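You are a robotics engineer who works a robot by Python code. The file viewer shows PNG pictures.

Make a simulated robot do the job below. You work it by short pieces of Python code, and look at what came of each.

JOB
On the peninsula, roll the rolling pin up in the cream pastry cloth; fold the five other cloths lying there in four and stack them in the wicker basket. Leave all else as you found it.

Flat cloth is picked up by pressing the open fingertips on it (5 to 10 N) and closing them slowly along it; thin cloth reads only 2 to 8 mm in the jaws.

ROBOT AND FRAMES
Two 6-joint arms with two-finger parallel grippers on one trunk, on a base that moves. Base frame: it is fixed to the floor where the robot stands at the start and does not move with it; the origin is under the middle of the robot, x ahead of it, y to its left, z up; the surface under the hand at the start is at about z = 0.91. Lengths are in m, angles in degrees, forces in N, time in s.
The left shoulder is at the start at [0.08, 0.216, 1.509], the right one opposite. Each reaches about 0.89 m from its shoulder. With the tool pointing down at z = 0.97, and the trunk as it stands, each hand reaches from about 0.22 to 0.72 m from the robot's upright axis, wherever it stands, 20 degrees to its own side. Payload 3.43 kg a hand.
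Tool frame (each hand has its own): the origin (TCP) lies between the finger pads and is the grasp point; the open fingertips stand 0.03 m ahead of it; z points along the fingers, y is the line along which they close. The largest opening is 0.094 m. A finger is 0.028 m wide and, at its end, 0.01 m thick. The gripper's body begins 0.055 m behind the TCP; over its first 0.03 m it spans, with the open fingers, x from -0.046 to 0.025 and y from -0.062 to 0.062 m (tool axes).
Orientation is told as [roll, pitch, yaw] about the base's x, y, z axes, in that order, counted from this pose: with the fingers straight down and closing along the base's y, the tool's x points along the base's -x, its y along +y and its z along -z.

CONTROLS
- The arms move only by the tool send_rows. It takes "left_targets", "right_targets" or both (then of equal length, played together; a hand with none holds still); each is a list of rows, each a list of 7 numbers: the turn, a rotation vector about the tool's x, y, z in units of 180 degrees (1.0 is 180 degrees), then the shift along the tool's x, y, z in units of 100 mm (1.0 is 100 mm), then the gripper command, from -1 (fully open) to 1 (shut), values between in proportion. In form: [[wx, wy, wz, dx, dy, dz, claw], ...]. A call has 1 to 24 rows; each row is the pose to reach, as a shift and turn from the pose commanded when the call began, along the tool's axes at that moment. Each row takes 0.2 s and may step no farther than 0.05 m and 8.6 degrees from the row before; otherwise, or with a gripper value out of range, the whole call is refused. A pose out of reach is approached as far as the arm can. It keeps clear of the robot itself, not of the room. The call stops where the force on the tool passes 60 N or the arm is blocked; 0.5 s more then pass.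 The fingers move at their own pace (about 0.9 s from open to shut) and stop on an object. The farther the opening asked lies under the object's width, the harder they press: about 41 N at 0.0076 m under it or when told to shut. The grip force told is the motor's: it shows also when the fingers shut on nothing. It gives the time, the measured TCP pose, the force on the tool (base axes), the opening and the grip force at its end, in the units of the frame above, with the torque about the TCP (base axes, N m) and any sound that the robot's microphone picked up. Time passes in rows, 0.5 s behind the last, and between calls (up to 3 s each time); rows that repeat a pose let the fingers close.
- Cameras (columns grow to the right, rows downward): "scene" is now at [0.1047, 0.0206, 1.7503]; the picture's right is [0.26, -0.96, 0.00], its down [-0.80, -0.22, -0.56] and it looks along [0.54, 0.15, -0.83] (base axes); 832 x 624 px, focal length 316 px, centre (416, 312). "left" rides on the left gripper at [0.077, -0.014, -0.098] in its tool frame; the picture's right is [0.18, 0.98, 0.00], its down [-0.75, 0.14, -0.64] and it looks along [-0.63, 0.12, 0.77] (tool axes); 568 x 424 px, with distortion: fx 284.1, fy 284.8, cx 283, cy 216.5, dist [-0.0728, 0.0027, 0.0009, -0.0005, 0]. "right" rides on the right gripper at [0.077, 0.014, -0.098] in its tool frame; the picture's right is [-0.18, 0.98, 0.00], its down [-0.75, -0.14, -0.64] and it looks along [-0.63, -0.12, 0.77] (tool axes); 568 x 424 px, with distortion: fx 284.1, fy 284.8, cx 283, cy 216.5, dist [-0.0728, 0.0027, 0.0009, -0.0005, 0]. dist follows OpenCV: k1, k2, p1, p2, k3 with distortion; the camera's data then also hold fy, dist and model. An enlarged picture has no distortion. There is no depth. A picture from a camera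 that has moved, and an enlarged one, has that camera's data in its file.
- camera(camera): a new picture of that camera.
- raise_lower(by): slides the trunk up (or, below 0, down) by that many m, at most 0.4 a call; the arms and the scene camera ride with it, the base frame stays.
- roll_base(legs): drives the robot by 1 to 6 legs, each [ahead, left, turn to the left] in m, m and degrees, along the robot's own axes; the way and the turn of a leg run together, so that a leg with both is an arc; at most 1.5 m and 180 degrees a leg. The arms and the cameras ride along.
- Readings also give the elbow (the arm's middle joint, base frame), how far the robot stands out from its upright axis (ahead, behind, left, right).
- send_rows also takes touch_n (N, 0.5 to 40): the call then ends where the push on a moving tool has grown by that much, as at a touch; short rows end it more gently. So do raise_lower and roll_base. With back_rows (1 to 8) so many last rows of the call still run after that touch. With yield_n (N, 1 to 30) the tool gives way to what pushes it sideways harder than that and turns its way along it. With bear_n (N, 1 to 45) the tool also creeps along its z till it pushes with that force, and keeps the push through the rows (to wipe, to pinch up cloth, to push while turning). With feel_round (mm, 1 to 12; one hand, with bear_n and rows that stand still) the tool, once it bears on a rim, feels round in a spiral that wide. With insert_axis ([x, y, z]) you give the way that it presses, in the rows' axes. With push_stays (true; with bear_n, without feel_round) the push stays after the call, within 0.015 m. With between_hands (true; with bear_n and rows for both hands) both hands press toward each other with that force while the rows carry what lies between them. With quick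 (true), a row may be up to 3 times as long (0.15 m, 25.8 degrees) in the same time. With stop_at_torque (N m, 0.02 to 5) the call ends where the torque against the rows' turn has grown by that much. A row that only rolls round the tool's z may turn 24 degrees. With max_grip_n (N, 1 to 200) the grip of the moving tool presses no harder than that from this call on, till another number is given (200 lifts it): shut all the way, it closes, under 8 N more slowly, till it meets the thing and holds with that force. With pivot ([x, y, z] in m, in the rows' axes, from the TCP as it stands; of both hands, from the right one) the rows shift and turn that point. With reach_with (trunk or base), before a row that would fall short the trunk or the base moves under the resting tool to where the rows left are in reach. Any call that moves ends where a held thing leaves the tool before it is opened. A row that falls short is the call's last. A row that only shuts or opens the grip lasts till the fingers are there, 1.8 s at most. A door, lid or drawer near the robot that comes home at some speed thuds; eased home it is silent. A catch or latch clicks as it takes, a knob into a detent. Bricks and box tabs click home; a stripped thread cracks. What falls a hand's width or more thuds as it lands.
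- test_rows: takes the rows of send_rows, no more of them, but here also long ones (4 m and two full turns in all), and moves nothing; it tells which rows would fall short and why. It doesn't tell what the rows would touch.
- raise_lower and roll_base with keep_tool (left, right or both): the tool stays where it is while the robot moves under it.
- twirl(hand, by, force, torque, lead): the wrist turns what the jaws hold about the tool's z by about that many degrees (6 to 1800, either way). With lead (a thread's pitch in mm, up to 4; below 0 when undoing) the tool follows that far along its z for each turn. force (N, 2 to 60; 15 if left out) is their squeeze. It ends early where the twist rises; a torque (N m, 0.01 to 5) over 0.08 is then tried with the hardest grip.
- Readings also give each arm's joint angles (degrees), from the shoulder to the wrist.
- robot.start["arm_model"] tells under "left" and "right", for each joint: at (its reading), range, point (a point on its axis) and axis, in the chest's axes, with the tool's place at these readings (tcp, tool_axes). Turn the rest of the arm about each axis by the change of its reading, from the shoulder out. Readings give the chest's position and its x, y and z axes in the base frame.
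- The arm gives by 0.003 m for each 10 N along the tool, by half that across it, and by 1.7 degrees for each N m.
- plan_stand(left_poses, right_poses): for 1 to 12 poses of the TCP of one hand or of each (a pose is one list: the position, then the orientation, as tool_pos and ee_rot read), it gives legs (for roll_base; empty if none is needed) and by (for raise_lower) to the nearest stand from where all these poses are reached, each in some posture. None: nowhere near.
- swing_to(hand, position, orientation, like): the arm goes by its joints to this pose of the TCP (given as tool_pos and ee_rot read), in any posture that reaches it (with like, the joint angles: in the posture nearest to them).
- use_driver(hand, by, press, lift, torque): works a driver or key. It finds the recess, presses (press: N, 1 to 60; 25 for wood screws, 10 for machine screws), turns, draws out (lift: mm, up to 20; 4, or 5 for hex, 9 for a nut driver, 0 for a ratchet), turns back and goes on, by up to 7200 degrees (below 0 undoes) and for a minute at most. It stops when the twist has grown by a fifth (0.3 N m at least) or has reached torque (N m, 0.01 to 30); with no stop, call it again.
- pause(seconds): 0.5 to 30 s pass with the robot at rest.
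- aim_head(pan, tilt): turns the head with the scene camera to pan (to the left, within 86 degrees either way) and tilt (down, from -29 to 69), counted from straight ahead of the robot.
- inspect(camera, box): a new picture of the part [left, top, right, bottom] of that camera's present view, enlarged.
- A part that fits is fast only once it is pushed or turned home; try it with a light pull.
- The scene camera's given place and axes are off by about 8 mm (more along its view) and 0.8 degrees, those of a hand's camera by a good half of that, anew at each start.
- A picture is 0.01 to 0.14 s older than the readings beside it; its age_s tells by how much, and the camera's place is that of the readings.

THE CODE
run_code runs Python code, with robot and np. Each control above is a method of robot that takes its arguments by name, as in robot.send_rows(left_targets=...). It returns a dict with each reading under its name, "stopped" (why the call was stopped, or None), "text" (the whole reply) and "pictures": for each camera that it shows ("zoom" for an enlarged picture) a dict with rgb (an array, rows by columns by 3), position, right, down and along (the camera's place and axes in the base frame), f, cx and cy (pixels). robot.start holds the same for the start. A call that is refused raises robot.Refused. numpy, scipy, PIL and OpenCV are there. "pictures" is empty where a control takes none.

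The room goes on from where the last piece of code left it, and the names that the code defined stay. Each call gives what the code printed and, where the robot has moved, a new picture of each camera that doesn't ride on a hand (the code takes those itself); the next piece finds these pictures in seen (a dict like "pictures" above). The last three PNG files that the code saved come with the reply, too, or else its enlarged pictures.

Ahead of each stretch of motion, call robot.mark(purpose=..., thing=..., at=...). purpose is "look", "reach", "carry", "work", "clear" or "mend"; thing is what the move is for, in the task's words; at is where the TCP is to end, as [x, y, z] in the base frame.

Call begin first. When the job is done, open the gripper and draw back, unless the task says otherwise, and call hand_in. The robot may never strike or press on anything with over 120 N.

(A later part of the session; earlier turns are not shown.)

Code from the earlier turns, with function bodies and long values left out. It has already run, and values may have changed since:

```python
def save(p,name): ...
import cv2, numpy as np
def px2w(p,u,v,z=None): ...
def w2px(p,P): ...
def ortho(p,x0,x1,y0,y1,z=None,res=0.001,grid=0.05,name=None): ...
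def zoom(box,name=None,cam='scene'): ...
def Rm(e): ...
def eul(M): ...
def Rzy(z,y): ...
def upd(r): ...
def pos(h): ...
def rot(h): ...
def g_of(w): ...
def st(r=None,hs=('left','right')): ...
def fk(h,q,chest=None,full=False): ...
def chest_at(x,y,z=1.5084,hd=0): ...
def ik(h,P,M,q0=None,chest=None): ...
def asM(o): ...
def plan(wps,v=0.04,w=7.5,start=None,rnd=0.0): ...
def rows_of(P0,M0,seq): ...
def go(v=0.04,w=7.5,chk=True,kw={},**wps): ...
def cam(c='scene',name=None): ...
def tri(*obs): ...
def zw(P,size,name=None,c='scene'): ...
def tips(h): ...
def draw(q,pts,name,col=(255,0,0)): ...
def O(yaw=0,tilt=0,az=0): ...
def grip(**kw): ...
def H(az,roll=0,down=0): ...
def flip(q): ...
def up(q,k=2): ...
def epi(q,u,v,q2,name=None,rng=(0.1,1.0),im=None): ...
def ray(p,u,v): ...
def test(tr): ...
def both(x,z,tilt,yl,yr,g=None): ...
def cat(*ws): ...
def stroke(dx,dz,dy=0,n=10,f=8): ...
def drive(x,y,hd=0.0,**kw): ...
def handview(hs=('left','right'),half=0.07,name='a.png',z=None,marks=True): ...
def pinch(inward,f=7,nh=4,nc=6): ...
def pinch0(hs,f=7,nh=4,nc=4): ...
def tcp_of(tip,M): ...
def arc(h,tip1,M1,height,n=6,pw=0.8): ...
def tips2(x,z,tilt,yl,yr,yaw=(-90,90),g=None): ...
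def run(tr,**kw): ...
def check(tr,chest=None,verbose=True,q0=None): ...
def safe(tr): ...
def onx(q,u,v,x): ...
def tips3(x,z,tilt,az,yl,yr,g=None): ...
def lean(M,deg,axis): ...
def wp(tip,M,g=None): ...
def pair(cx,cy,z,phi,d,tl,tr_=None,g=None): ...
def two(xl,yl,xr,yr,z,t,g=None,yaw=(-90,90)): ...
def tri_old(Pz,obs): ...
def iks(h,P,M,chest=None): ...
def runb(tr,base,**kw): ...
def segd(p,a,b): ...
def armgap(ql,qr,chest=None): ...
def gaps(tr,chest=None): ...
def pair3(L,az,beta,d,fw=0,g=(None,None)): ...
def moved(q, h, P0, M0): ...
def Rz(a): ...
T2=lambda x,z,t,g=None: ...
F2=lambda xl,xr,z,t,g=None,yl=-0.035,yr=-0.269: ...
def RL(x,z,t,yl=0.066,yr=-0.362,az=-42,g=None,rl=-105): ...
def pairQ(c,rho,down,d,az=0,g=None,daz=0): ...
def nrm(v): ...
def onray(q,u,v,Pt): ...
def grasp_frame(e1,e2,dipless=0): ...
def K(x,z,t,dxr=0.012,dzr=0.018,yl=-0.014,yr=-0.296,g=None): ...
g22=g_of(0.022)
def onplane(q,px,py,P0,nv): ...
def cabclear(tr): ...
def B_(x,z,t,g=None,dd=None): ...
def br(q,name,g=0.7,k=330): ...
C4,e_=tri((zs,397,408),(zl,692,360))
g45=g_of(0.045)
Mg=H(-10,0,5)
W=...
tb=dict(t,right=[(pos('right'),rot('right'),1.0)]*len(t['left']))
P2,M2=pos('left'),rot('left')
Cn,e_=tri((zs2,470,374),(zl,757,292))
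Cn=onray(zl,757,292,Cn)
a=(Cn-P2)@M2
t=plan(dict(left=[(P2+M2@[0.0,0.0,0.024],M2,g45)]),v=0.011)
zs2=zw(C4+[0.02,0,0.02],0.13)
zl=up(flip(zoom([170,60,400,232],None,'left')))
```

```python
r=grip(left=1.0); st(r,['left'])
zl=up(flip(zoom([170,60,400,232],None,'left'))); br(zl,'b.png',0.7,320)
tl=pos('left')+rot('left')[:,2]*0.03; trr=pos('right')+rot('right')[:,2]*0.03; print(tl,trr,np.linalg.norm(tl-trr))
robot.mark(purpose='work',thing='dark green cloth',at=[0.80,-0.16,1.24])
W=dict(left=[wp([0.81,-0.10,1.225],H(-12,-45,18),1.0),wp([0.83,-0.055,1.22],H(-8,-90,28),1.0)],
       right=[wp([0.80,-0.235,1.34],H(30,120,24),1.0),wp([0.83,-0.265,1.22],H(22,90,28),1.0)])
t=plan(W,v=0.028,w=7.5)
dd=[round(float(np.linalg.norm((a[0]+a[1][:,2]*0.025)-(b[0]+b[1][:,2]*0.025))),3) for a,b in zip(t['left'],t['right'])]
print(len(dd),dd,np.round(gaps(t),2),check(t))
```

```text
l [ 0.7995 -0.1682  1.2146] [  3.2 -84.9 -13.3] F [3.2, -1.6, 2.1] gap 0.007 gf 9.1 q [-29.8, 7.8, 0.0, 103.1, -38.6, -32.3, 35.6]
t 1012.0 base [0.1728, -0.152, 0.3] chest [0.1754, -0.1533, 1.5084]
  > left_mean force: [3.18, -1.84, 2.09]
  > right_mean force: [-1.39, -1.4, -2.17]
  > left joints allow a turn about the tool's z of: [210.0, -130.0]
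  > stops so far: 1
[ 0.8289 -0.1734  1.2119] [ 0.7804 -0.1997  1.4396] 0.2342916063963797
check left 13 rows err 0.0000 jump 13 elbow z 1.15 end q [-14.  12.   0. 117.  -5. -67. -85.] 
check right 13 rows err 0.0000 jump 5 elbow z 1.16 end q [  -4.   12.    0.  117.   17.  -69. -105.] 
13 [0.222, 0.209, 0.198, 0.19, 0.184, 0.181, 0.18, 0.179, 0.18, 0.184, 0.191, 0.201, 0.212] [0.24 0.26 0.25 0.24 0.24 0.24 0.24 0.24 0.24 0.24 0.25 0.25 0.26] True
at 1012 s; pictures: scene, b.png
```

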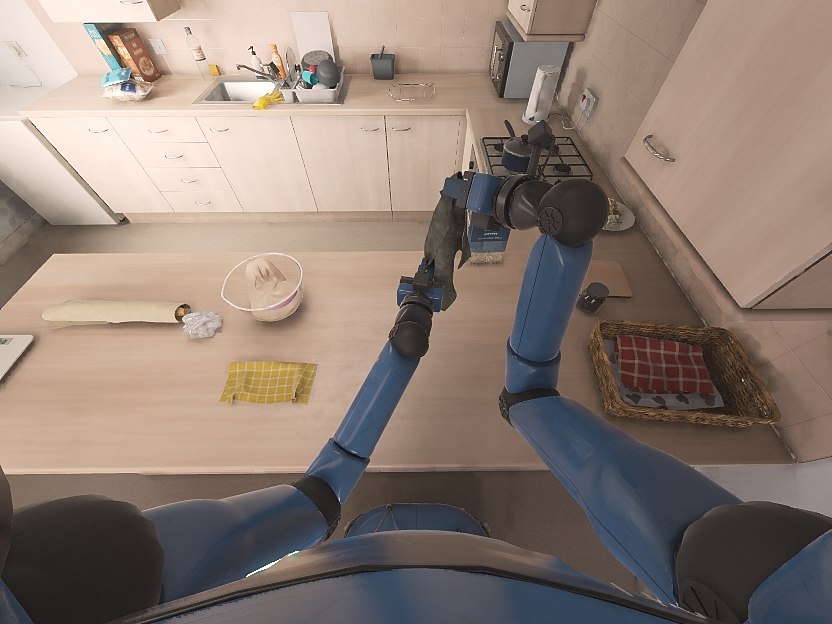

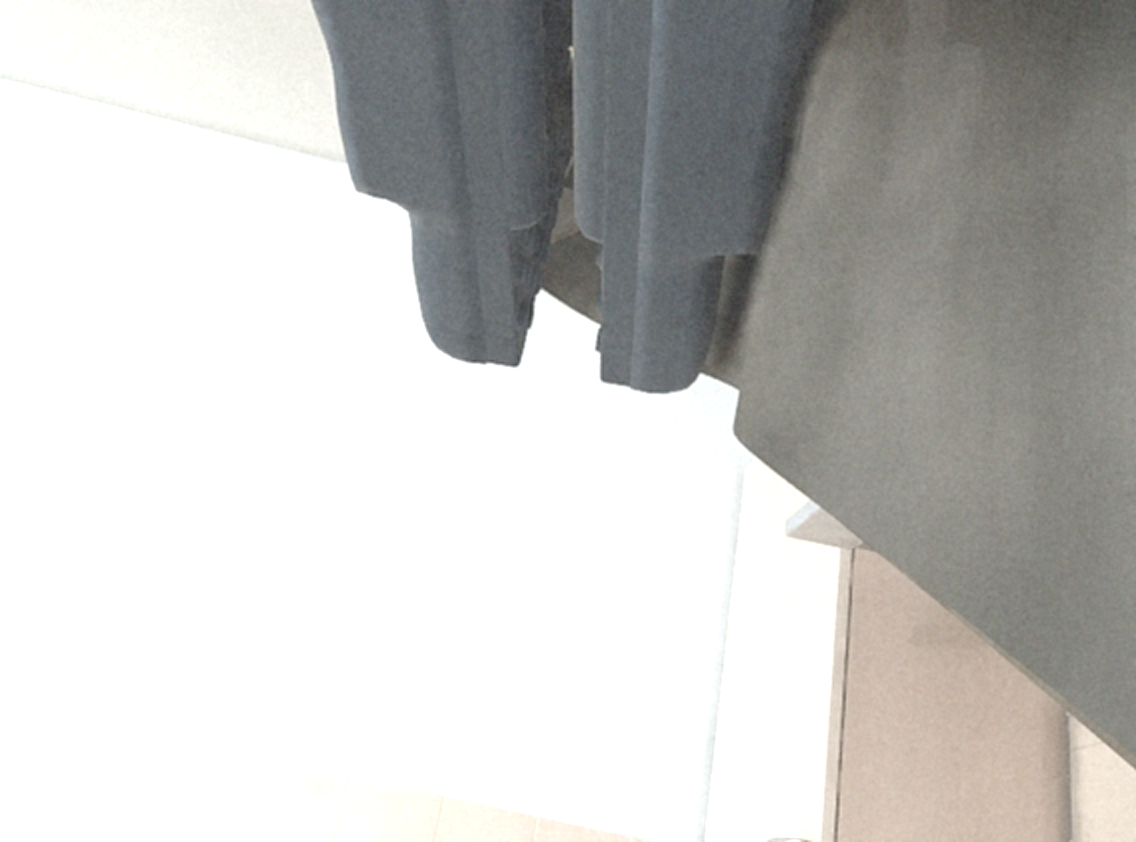

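```python
r=upd(robot.send_rows(left_targets=[[0,0,0,0,0,0,1.0]],max_grip_n=200)); st(r)
zl=up(flip(zoom([200,110,360,230],None,'left'))); br(zl,'b.png',0.6,340)
zs2=zw(C4+[0.03,0,0.02],0.13); br(zs2,'a.png',0.7,320)
```

```text
l [ 0.7995 -0.1682  1.2146] [  3.2 -84.9 -13.2] F [3.3, -1.8, 2.1] gap 0.007 gf 9.2 q [-29.8, 7.8, 0.0, 103.1, -38.6, -32.3, 35.6]
r [ 0.7574 -0.2159  1.45  ] [-52.   55.9 158.1] F [-1.4, -1.5, -2.2] gap 0.0027 gf 5.3 q [-6.7, 32.9, 0.0, 132.0, 26.6, -96.8, -159.1]
t 1012.5 base [0.1728, -0.152, 0.3] chest [0.1754, -0.1533, 1.5084]
  > left_mean force: [3.33, -1.62, 2.11]
  > right_mean force: [-1.39, -1.46, -2.17]
  > left joints allow a turn about the tool's z of: [210.0, -130.0]
  > stops so far: 1
at 1013 s; pictures: scene, b.png, a.png
```

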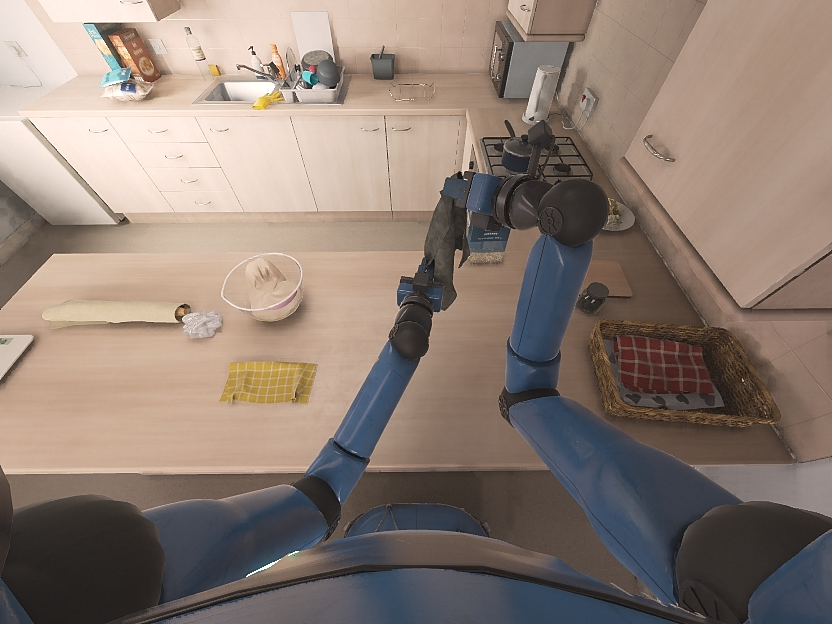

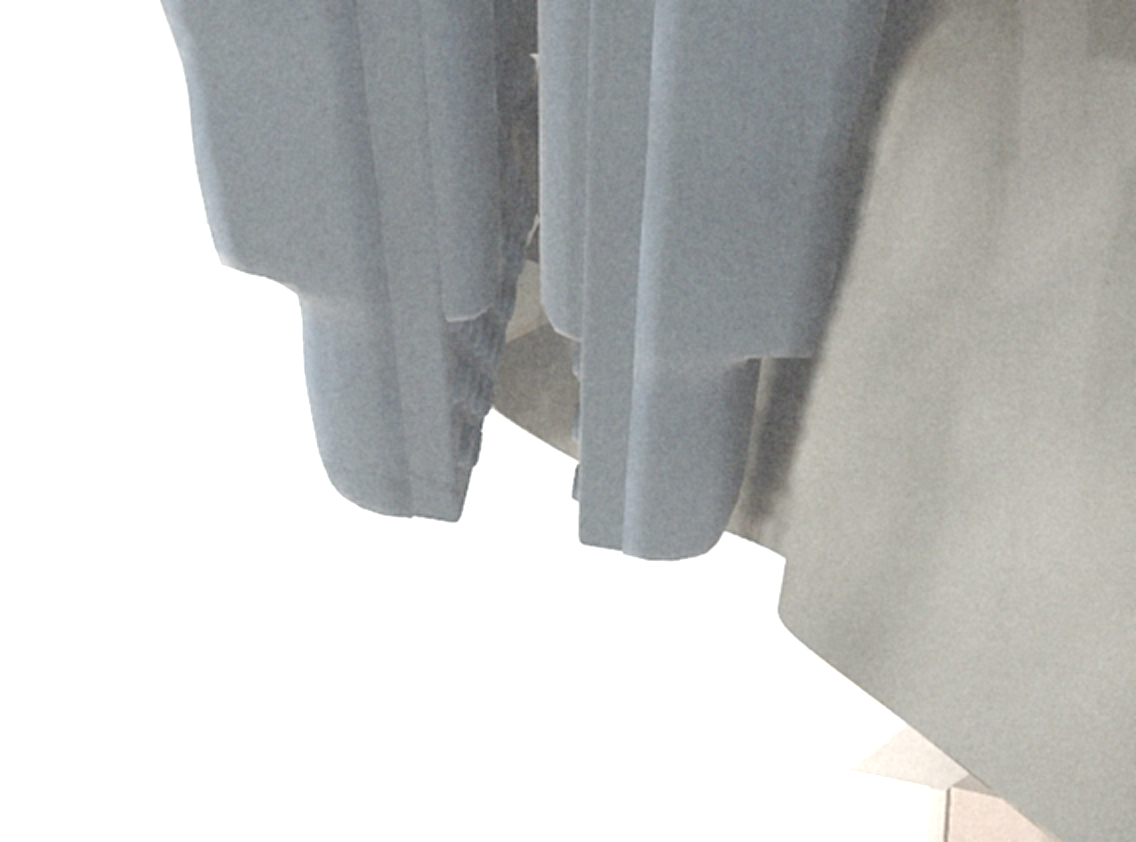

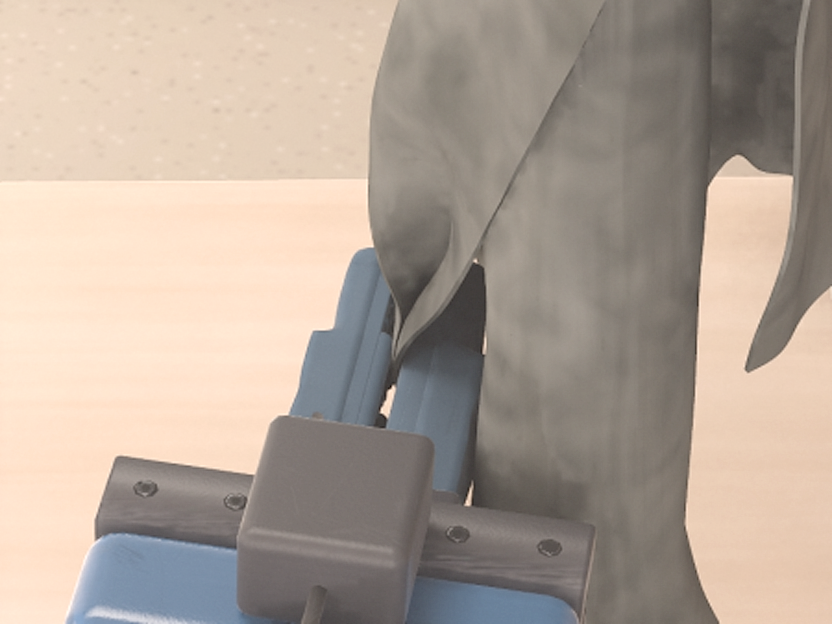

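```python
robot.mark(purpose='mend',thing='dark green cloth',at=[0.80,-0.168,1.223])
P2,M2=pos('left'),rot('left'); gq=g_of(0.018)
t=dict(left=[(P2,M2,gq),(P2+M2@[-0.003,0,0],M2,gq),(P2+M2@[-0.007,0,0],M2,gq),(P2+M2@[-0.009,0,0],M2,gq)])
r=run(t,max_grip_n=200); r=grip(left=1.0); st(r,['left'])
zl=up(flip(zoom([200,110,360,230],None,'left'))); br(zl,'b.png',0.6,340)
zs2=zw(C4+[0.03,0,0.02],0.13); br(zs2,'a.png',0.7,320)
```

```text
l [ 0.8008 -0.1684  1.2237] [  3.  -84.9 -13.1] F [3.5, -2.8, 1.6] gap 0.0065 gf 37.6 q [-29.8, 8.3, 0.0, 104.1, -37.1, -33.5, 33.7]
t 1015.6 base [0.1728, -0.152, 0.3] chest [0.1754, -0.1533, 1.5084]
  > left_mean force: [3.86, -2.9, 1.44]
  > right_mean force: [-1.36, -1.45, -2.21]
  > left joints allow a turn about the tool's z of: [200.0, -140.0]
  > stops so far: 1
at 1016 s; pictures: scene, b.png, a.png
```

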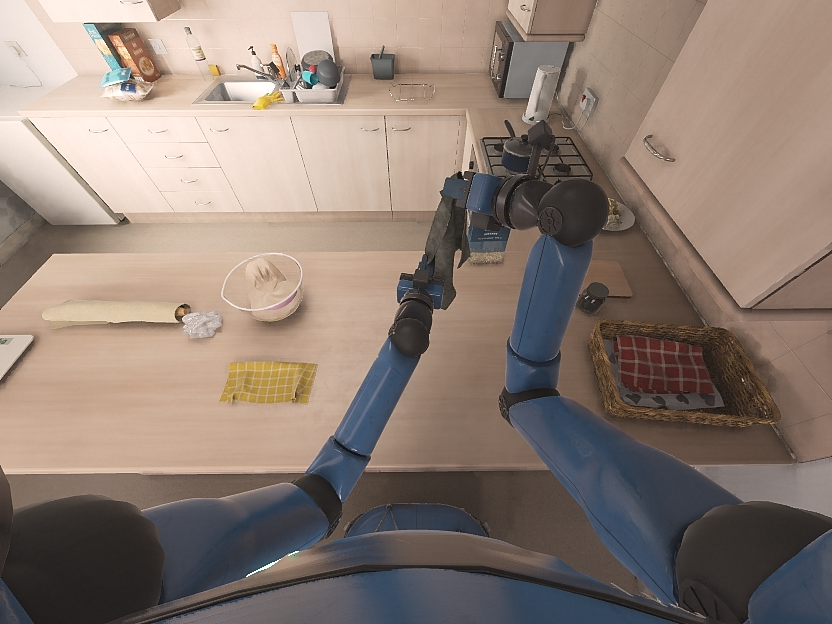

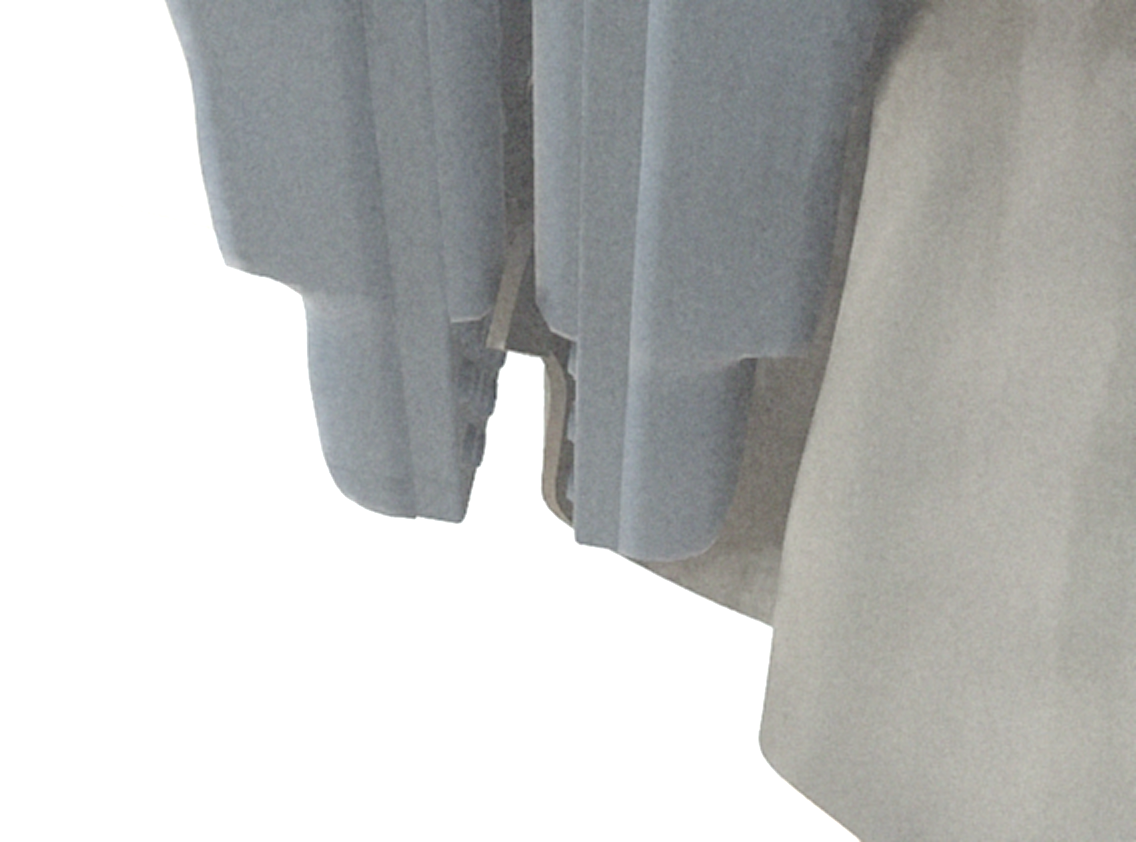

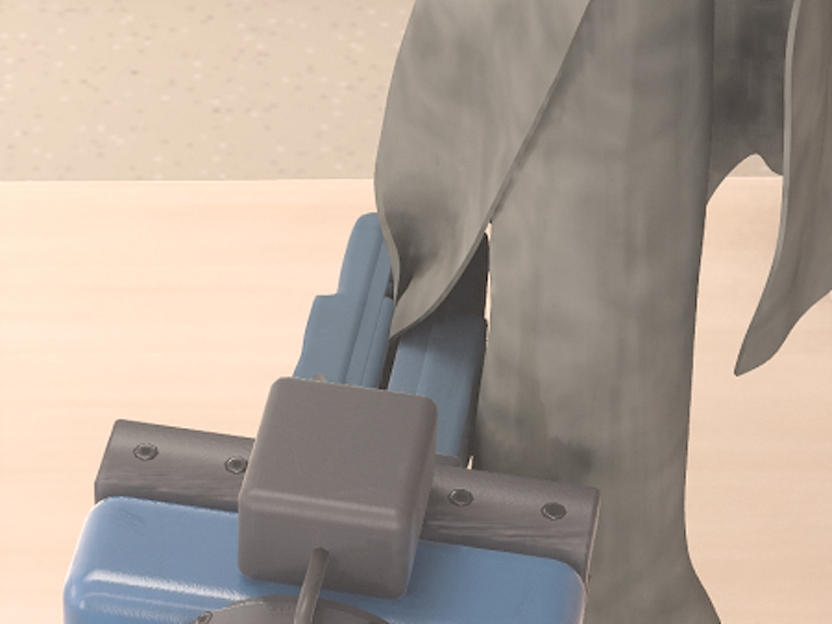

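```python
robot.mark(purpose='work',thing='dark green cloth',at=[0.80,-0.16,1.22])
W=dict(left=[wp([0.82,-0.10,1.225],H(-12,-45,18),1.0),wp([0.82,-0.055,1.20],H(-5,-90,28),1.0)],
       right=[wp([0.80,-0.235,1.33],H(30,120,24),1.0),wp([0.82,-0.262,1.20],H(22,90,28),1.0)])
t=plan(W,v=0.026,w=7.5)
if safe(t):
    r=run(t); st(r)
```

```text
l [ 0.7933 -0.0528  1.2135] [ 62.2  -0.2 -94.9] F [2.3, -1.2, 2.5] gap 0.0065 gf 37.5 q [-15.8, 8.7, 0.0, 116.6, -10.4, -63.9, -80.2]
r [ 0.7966 -0.2721  1.2142] [-62.1   0.1 112.1] F [1.1, -2.5, -1.9] gap 0.0027 gf 5.8 q [-4.1, 9.0, 0.0, 116.5, 17.1, -65.5, -105.8]
t 1020.0 base [0.1728, -0.152, 0.3] chest [0.1754, -0.1533, 1.5084]
  > left joints allow a turn about the tool's z of: [90.0, -250.0]
  > right joints allow a turn about the tool's z of: [270.0, -60.0]
  > stops so far: 1
at 1020 s; pictures: scene
```

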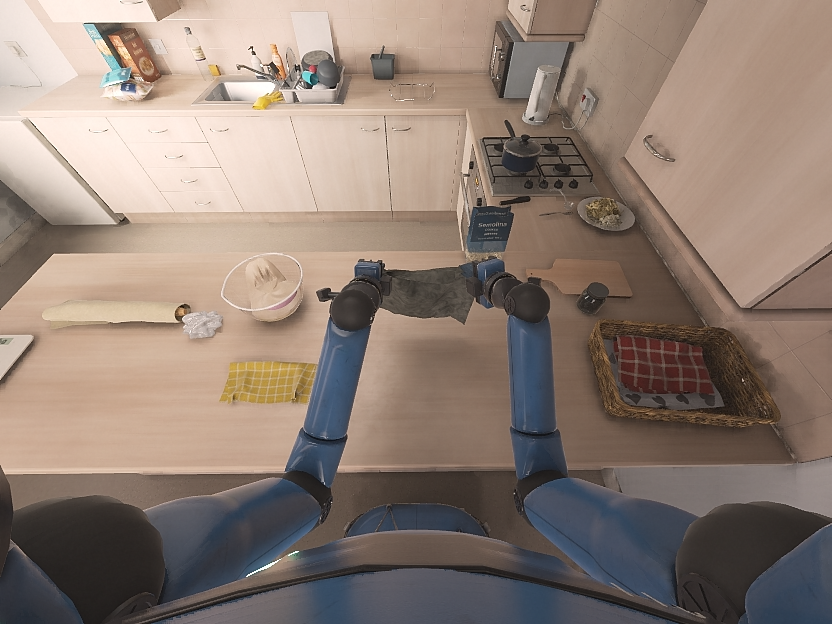

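```python
zs=zw([0.82,-0.16,1.10],0.28); br(zs,'a.png',0.7,320)
a=cam('left')['rgb']; b=cam('right')['rgb']
br(dict(rgb=np.hstack([a,b])),'b.png',0.75,300)
```

```text
at 1021 s; pictures: a.png, b.png
```

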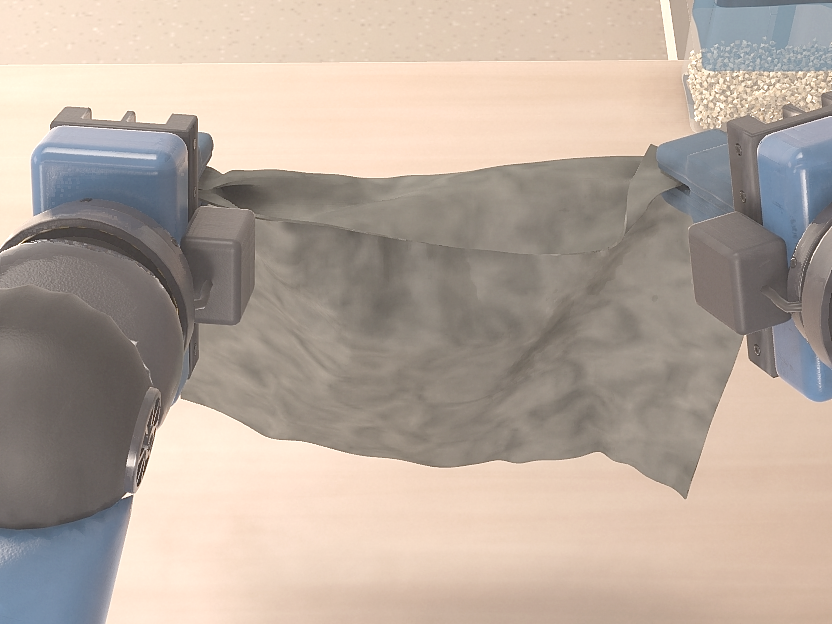

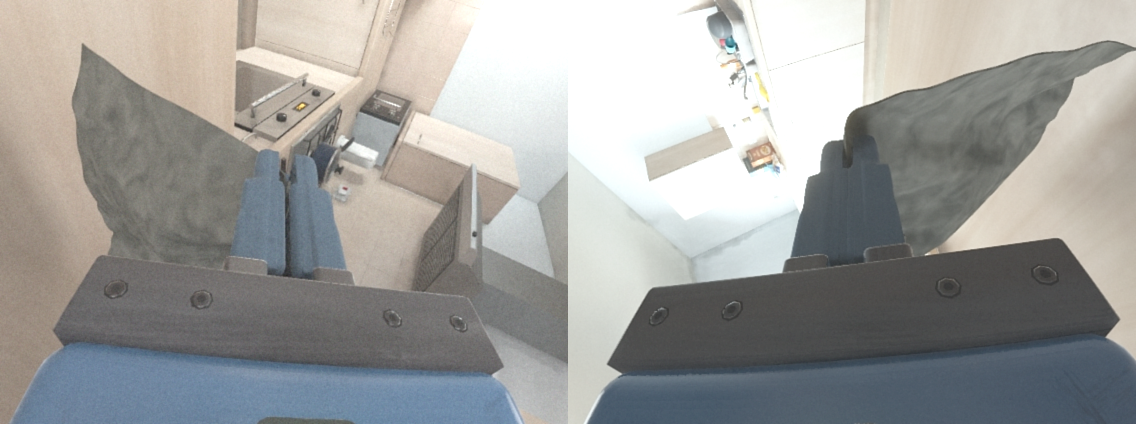

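```python
l_=cam('left'); r_=cam('right')
print('bottom right',tri((zs,686,498),(r_,567,48)))
o,dv=ray(l_,83,44)
for s in np.arange(0.2,0.36,0.02): p_=o+dv*s; print(np.round(p_,3),np.round(w2px(zs,p_)))
print('hem kink',tri((zs,600,452),(r_,1075-568,78)))
zq=zw([0.82,-0.245,1.19],0.09); br(zq,'a.png',0.7,320)
zq2=zw([0.82,-0.075,1.19],0.09); br(zq2,'c.png',0.7,320)
```

```text
bottom right (array([ 0.8044, -0.2921,  0.98  ]), [0.0037, 0.0037])
[ 0.804 -0.016  1.078] [103. 371.]
[ 0.813 -0.021  1.061] [120. 376.]
[ 0.823 -0.026  1.045] [136. 381.]
[ 0.833 -0.03   1.028] [152. 386.]
[ 0.842 -0.035  1.011] [167. 391.]
[ 0.852 -0.04   0.994] [181. 396.]
[ 0.862 -0.045  0.977] [195. 400.]
[ 0.872 -0.05   0.961] [208. 404.]
hem kink (array([ 0.8289, -0.2518,  0.9825]), [0.0019, 0.0019])
at 1021 s; pictures: a.png, c.png
```

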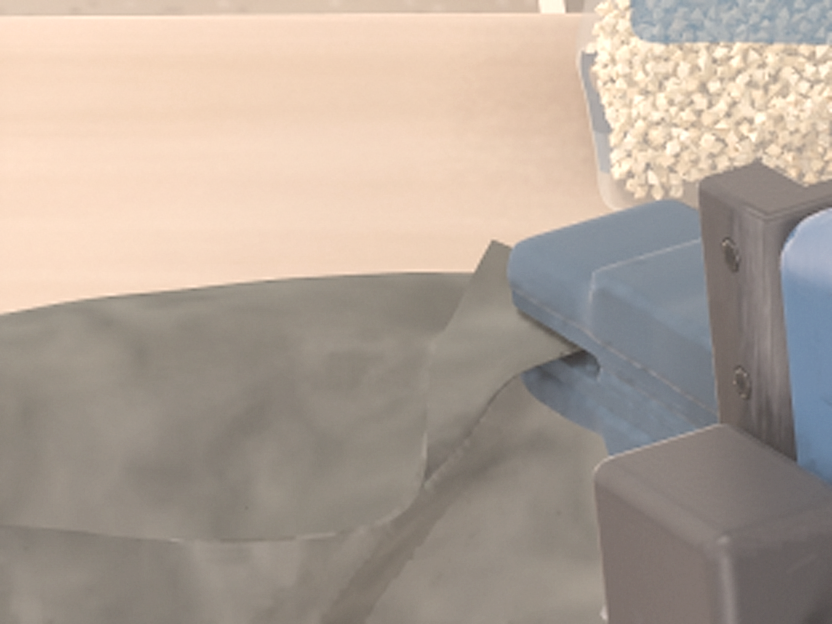

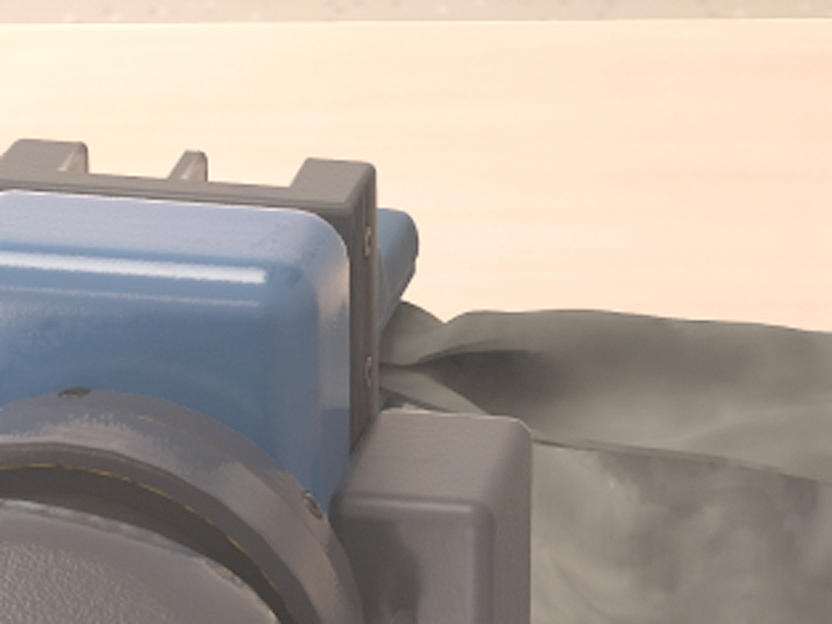

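```python
robot.mark(purpose='work',thing='dark green cloth',at=[0.82,-0.16,1.03])
def G_(x,z,t,yl=-0.052,yr=-0.266,az=-5,g=None): return dict(left=wp([x,yl,z],O(-90,t),g),right=wp([x,yr,z],H(az,90-(0),90-t) if az else O(90,t),g))
W=cat(G_(0.70,1.17,60,az=-4),G_(0.695,1.135,56,az=-4),G_(0.77,1.07,46,az=-2),G_(0.84,1.01,36,az=0))
t=plan(W,v=[0.025,0.018,0.018,0.018],w=7)
print(len(t['left']),np.round(min(gaps(t)),3),check(t))
if safe(t):
    r=run(t); st(r)
zs=zw([0.78,-0.16,0.93],0.28); br(zs,'a.png',0.7,320)
o=ortho(zs,0.66,0.90,-0.32,0.0,res=0.0003,grid=0.02); br(dict(rgb=o),'c.png',0.7,320)
a=cam('left')['rgb']; b=cam('right')['rgb']
br(dict(rgb=np.hstack([a,b])),'b.png',0.75,300)
```

```text
check left 20 rows err 0.0000 jump 5 elbow z 1.14 end q [-15.  17.   0.  84.  -9. -66. -75.] 
check right 20 rows err 0.0000 jump 8 elbow z 1.14 end q [-13.  17.   0.  85.  -8. -67. -76.] 
20 0.2 True
l [ 0.8214 -0.0515  1.0348] [ 35.9   0.3 -89.9] F [1.6, -0.9, 0.8] gap 0.0065 gf 37.6 q [-14.7, 17.3, 0.0, 84.2, -9.5, -66.8, -74.5]
r [ 0.8227 -0.2655  1.0351] [-36.1   0.2  89.7] F [0.5, -0.5, -1.8] gap 0.0027 gf 5.5 q [-12.9, 16.7, 0.0, 85.1, -8.7, -66.8, -75.7]
t 1025.4 base [0.1729, -0.152, 0.3] chest [0.1749, -0.1533, 1.5084]
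  > left joints allow a turn about the tool's z of: [90.0, -240.0]
  > right joints allow a turn about the tool's z of: [240.0, -90.0]
  > stops so far: 1
at 1026 s; pictures: scene, a.png, c.png, b.png
```

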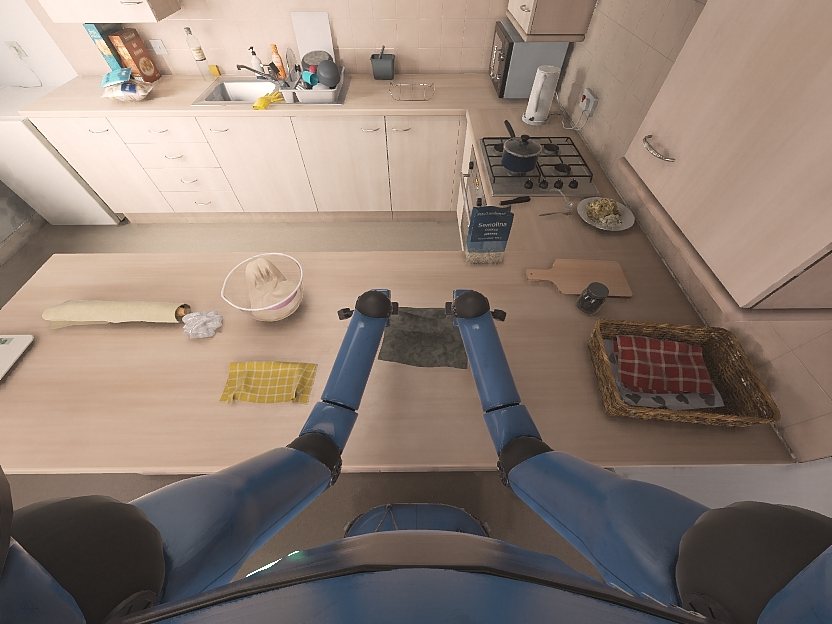

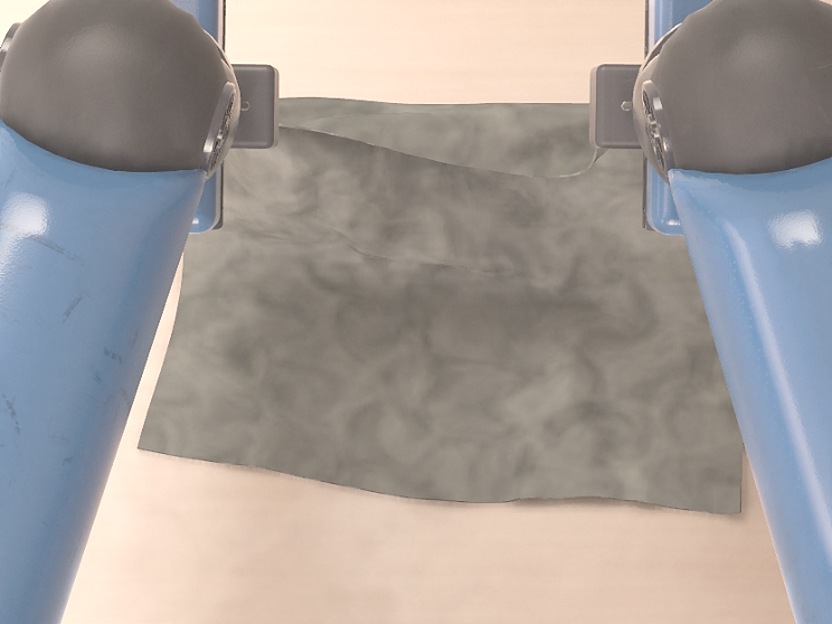

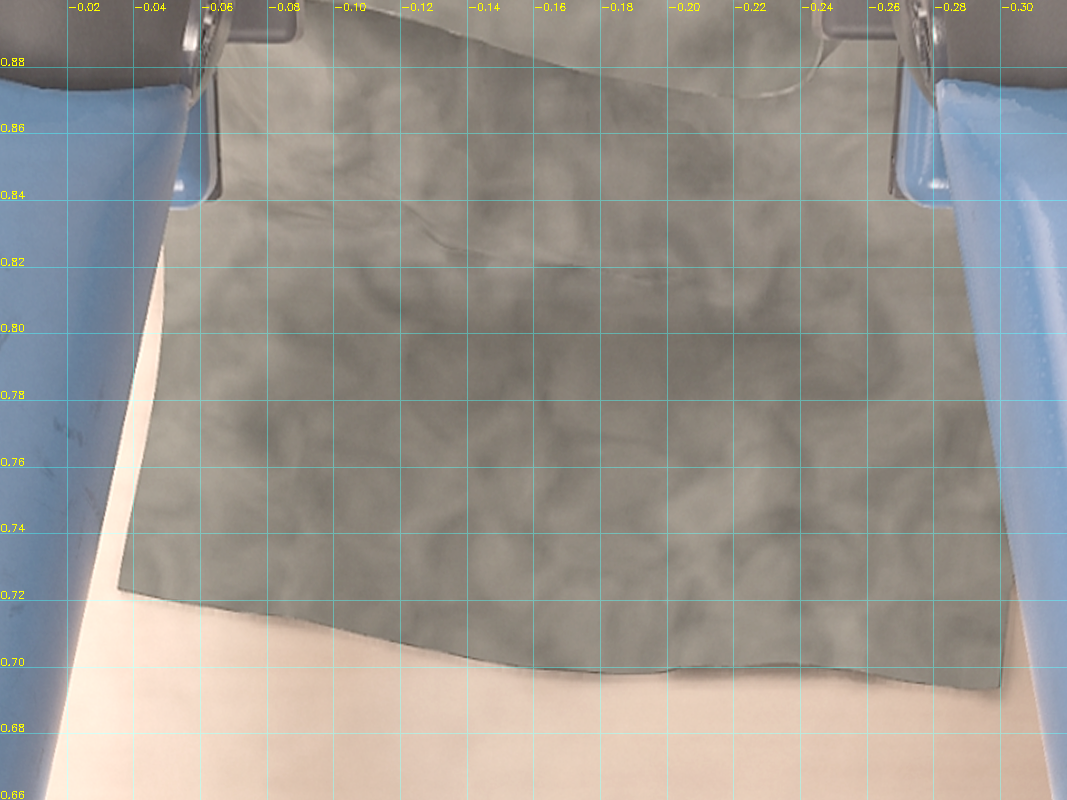

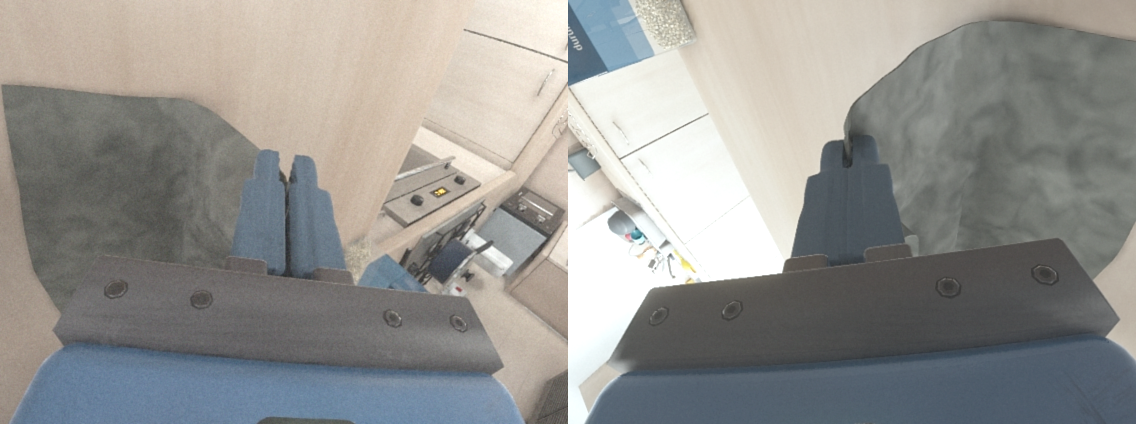

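```python
def G2(xl,yl,xr,yr,z,t,g=None): return dict(left=wp([xl,yl,z],O(-96,t,-6),g),right=wp([xr,yr,z],O(84,t,-6),g))
W=cat(G2(0.812,-0.046,0.795,-0.264,0.995,36),G2(0.78,-0.041,0.756,-0.262,0.96,35),G2(0.765,-0.039,0.738,-0.261,0.924,33))
t=plan(W,v=[0.016,0.016,0.013],w=7)
robot.mark(purpose='work',thing='dark green cloth',at=[0.735,-0.15,0.95])
if safe(t):
    r=run(t); st(r)
zs=zw([0.77,-0.16,0.92],0.26); br(zs,'a.png',0.7,320)
a=cam('left')['rgb']; b=cam('right')['rgb']
br(dict(rgb=np.hstack([a,b])),'b.png',0.75,300)
```

```text
l [ 0.7489 -0.0375  0.9489] [ 33.2  -0.2 -96.1] F [1.9, -2.2, -0.5] gap 0.0065 gf 37.8 q [-13.2, 6.1, 0.0, 84.9, -4.2, -58.0, -81.9]
r [ 0.7215 -0.2591  0.9491] [-33.3   0.   84.4] F [0.4, 0.8, -0.4] gap 0.0027 gf 5.9 q [-18.5, 2.9, 0.0, 88.8, -15.0, -61.6, -62.0]
t 1028.3 base [0.1728, -0.152, 0.3] chest [0.175, -0.1532, 1.5084]
  > left joints allow a turn about the tool's z of: [90.0, -250.0]
  > right joints allow a turn about the tool's z of: [230.0, -110.0]
  > stops so far: 1
at 1028 s; pictures: scene, a.png, b.png
```

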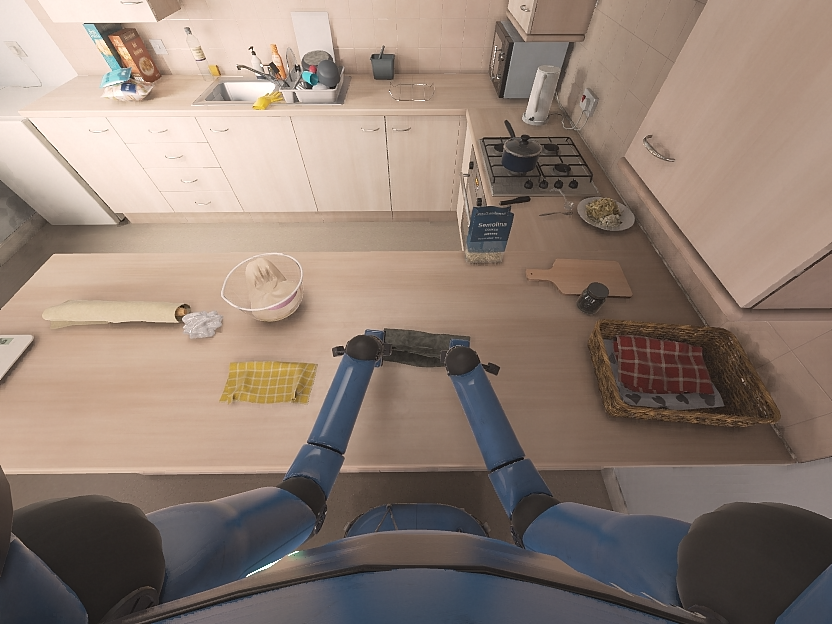

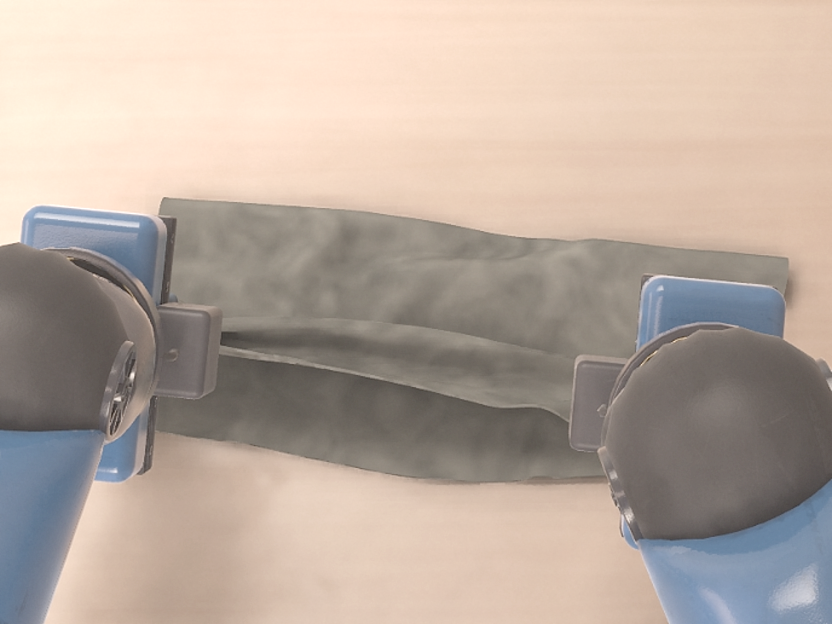

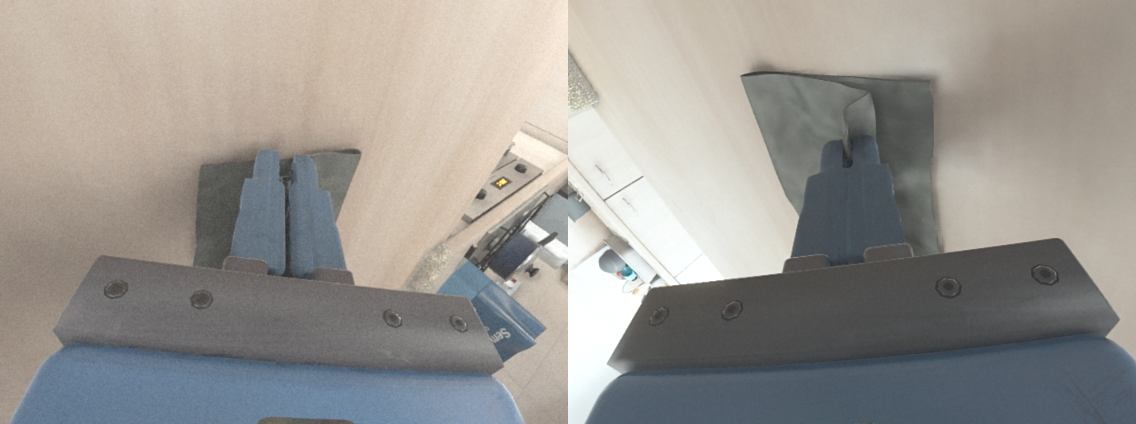

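```python
W=cat(G2(0.764,-0.039,0.737,-0.261,0.928,32,g22),G2(0.748,-0.046,0.718,-0.270,0.926,26),G2(0.715,-0.044,0.685,-0.285,0.926,20),G2(0.70,-0.03,0.67,-0.29,0.98,22))
t=plan(W,v=[0.0014,0.012,0.014,0.028],w=7)
t={h:[(P_,M_,g22) for P_,M_,g in t[h]] for h in t}
robot.mark(purpose='clear',thing='dark green cloth',at=[0.67,-0.16,1.01])
if safe(t):
    r=run(t); st(r)
zs=zw([0.77,-0.16,0.92],0.26); br(zs,'a.png',0.7,320)
o=ortho(zs,0.66,0.88,-0.32,0.0,res=0.0003,grid=0.02,z=0.914); br(dict(rgb=o),'c.png',0.7,320)
a=cam('left')['rgb']; b=cam('right')['rgb']
br(dict(rgb=np.hstack([a,b])),'b.png',0.75,300)
```

```text
l [ 0.6896 -0.0283  1.0079] [ 21.7   0.  -96.1] F [2.2, -0.4, 0.5] gap 0.0214 gf 0.1 q [-13.3, 2.6, 0.0, 103.1, -2.6, -84.2, -83.3]
r [ 0.6601 -0.2897  1.0075] [-21.5  -0.2  83.9] F [0.4, -0.2, -1.7] gap 0.0218 gf 0.2 q [-14.4, -1.9, 0.0, 108.2, -7.3, -86.0, -70.0]
t 1031.4 base [0.1728, -0.152, 0.3] chest [0.1758, -0.1533, 1.5084]
  > left joints allow a turn about the tool's z of: [90.0, -250.0]
  > right joints allow a turn about the tool's z of: [240.0, -100.0]
  > stops so far: 1
at 1031 s; pictures: scene, a.png, c.png, b.png
```

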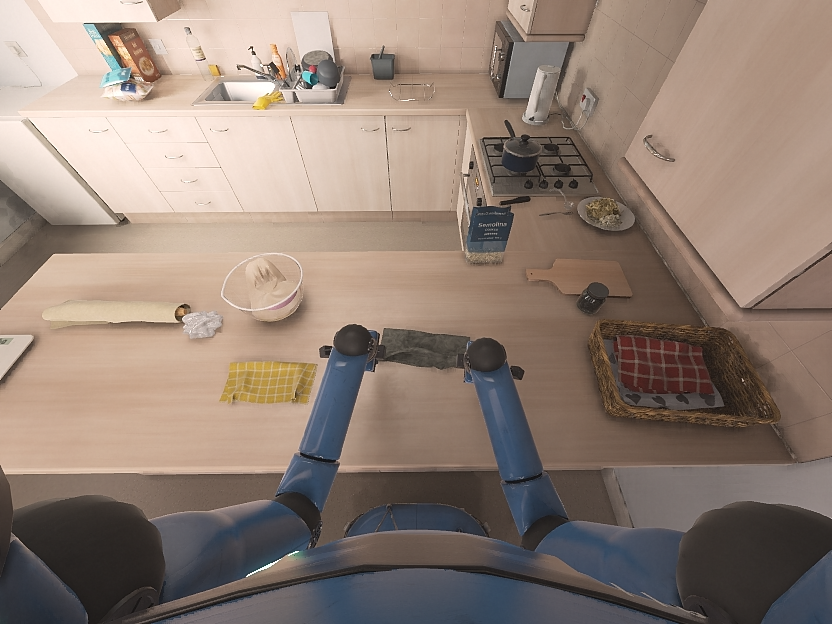

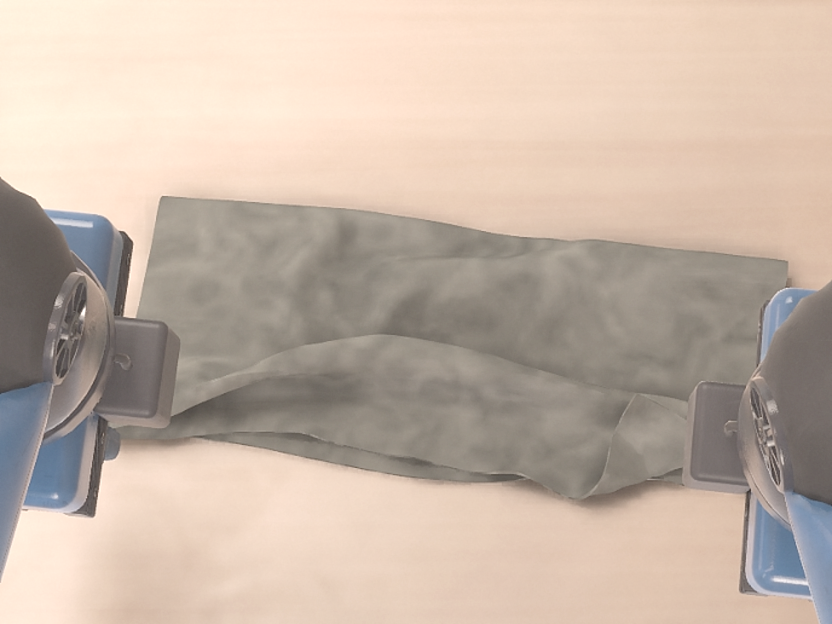

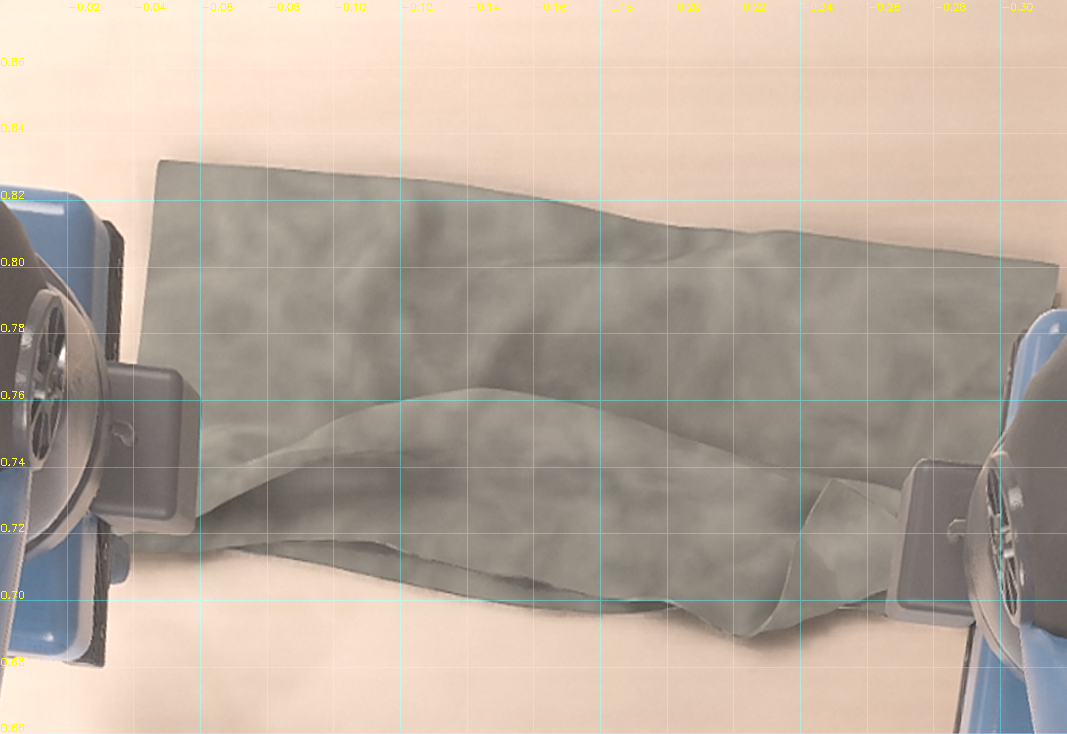

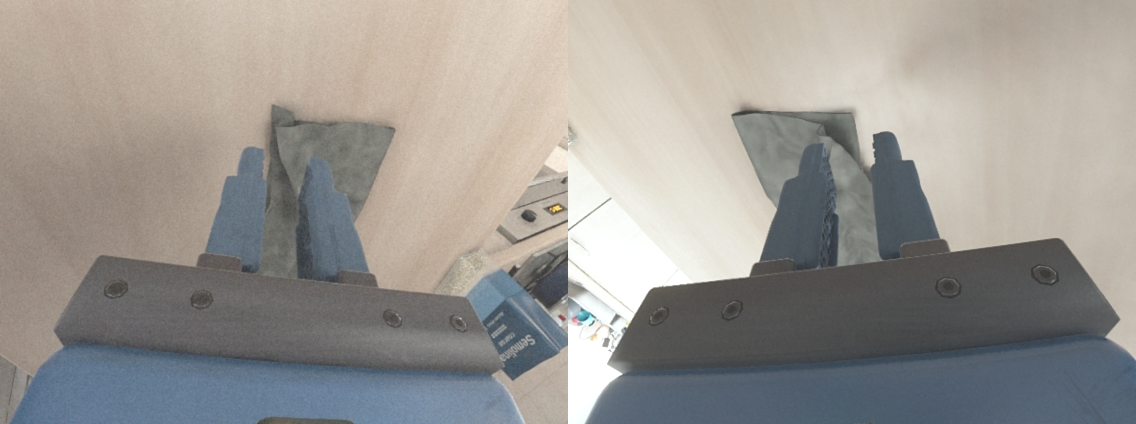

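```python
a=zoom([240,70,440,220],None,'left'); b=zoom([130,70,330,220],None,'right')
br(dict(rgb=np.hstack([a['rgb'],b['rgb']])),'b.png',0.6,350)
z1=zw([0.75,-0.11,0.92],0.125); br(z1,'a.png',0.9,400)
z2=zw([0.74,-0.23,0.92],0.125); br(z2,'c.png',0.9,400)
```

```text
at 1031 s; pictures: b.png, a.png, c.png
```

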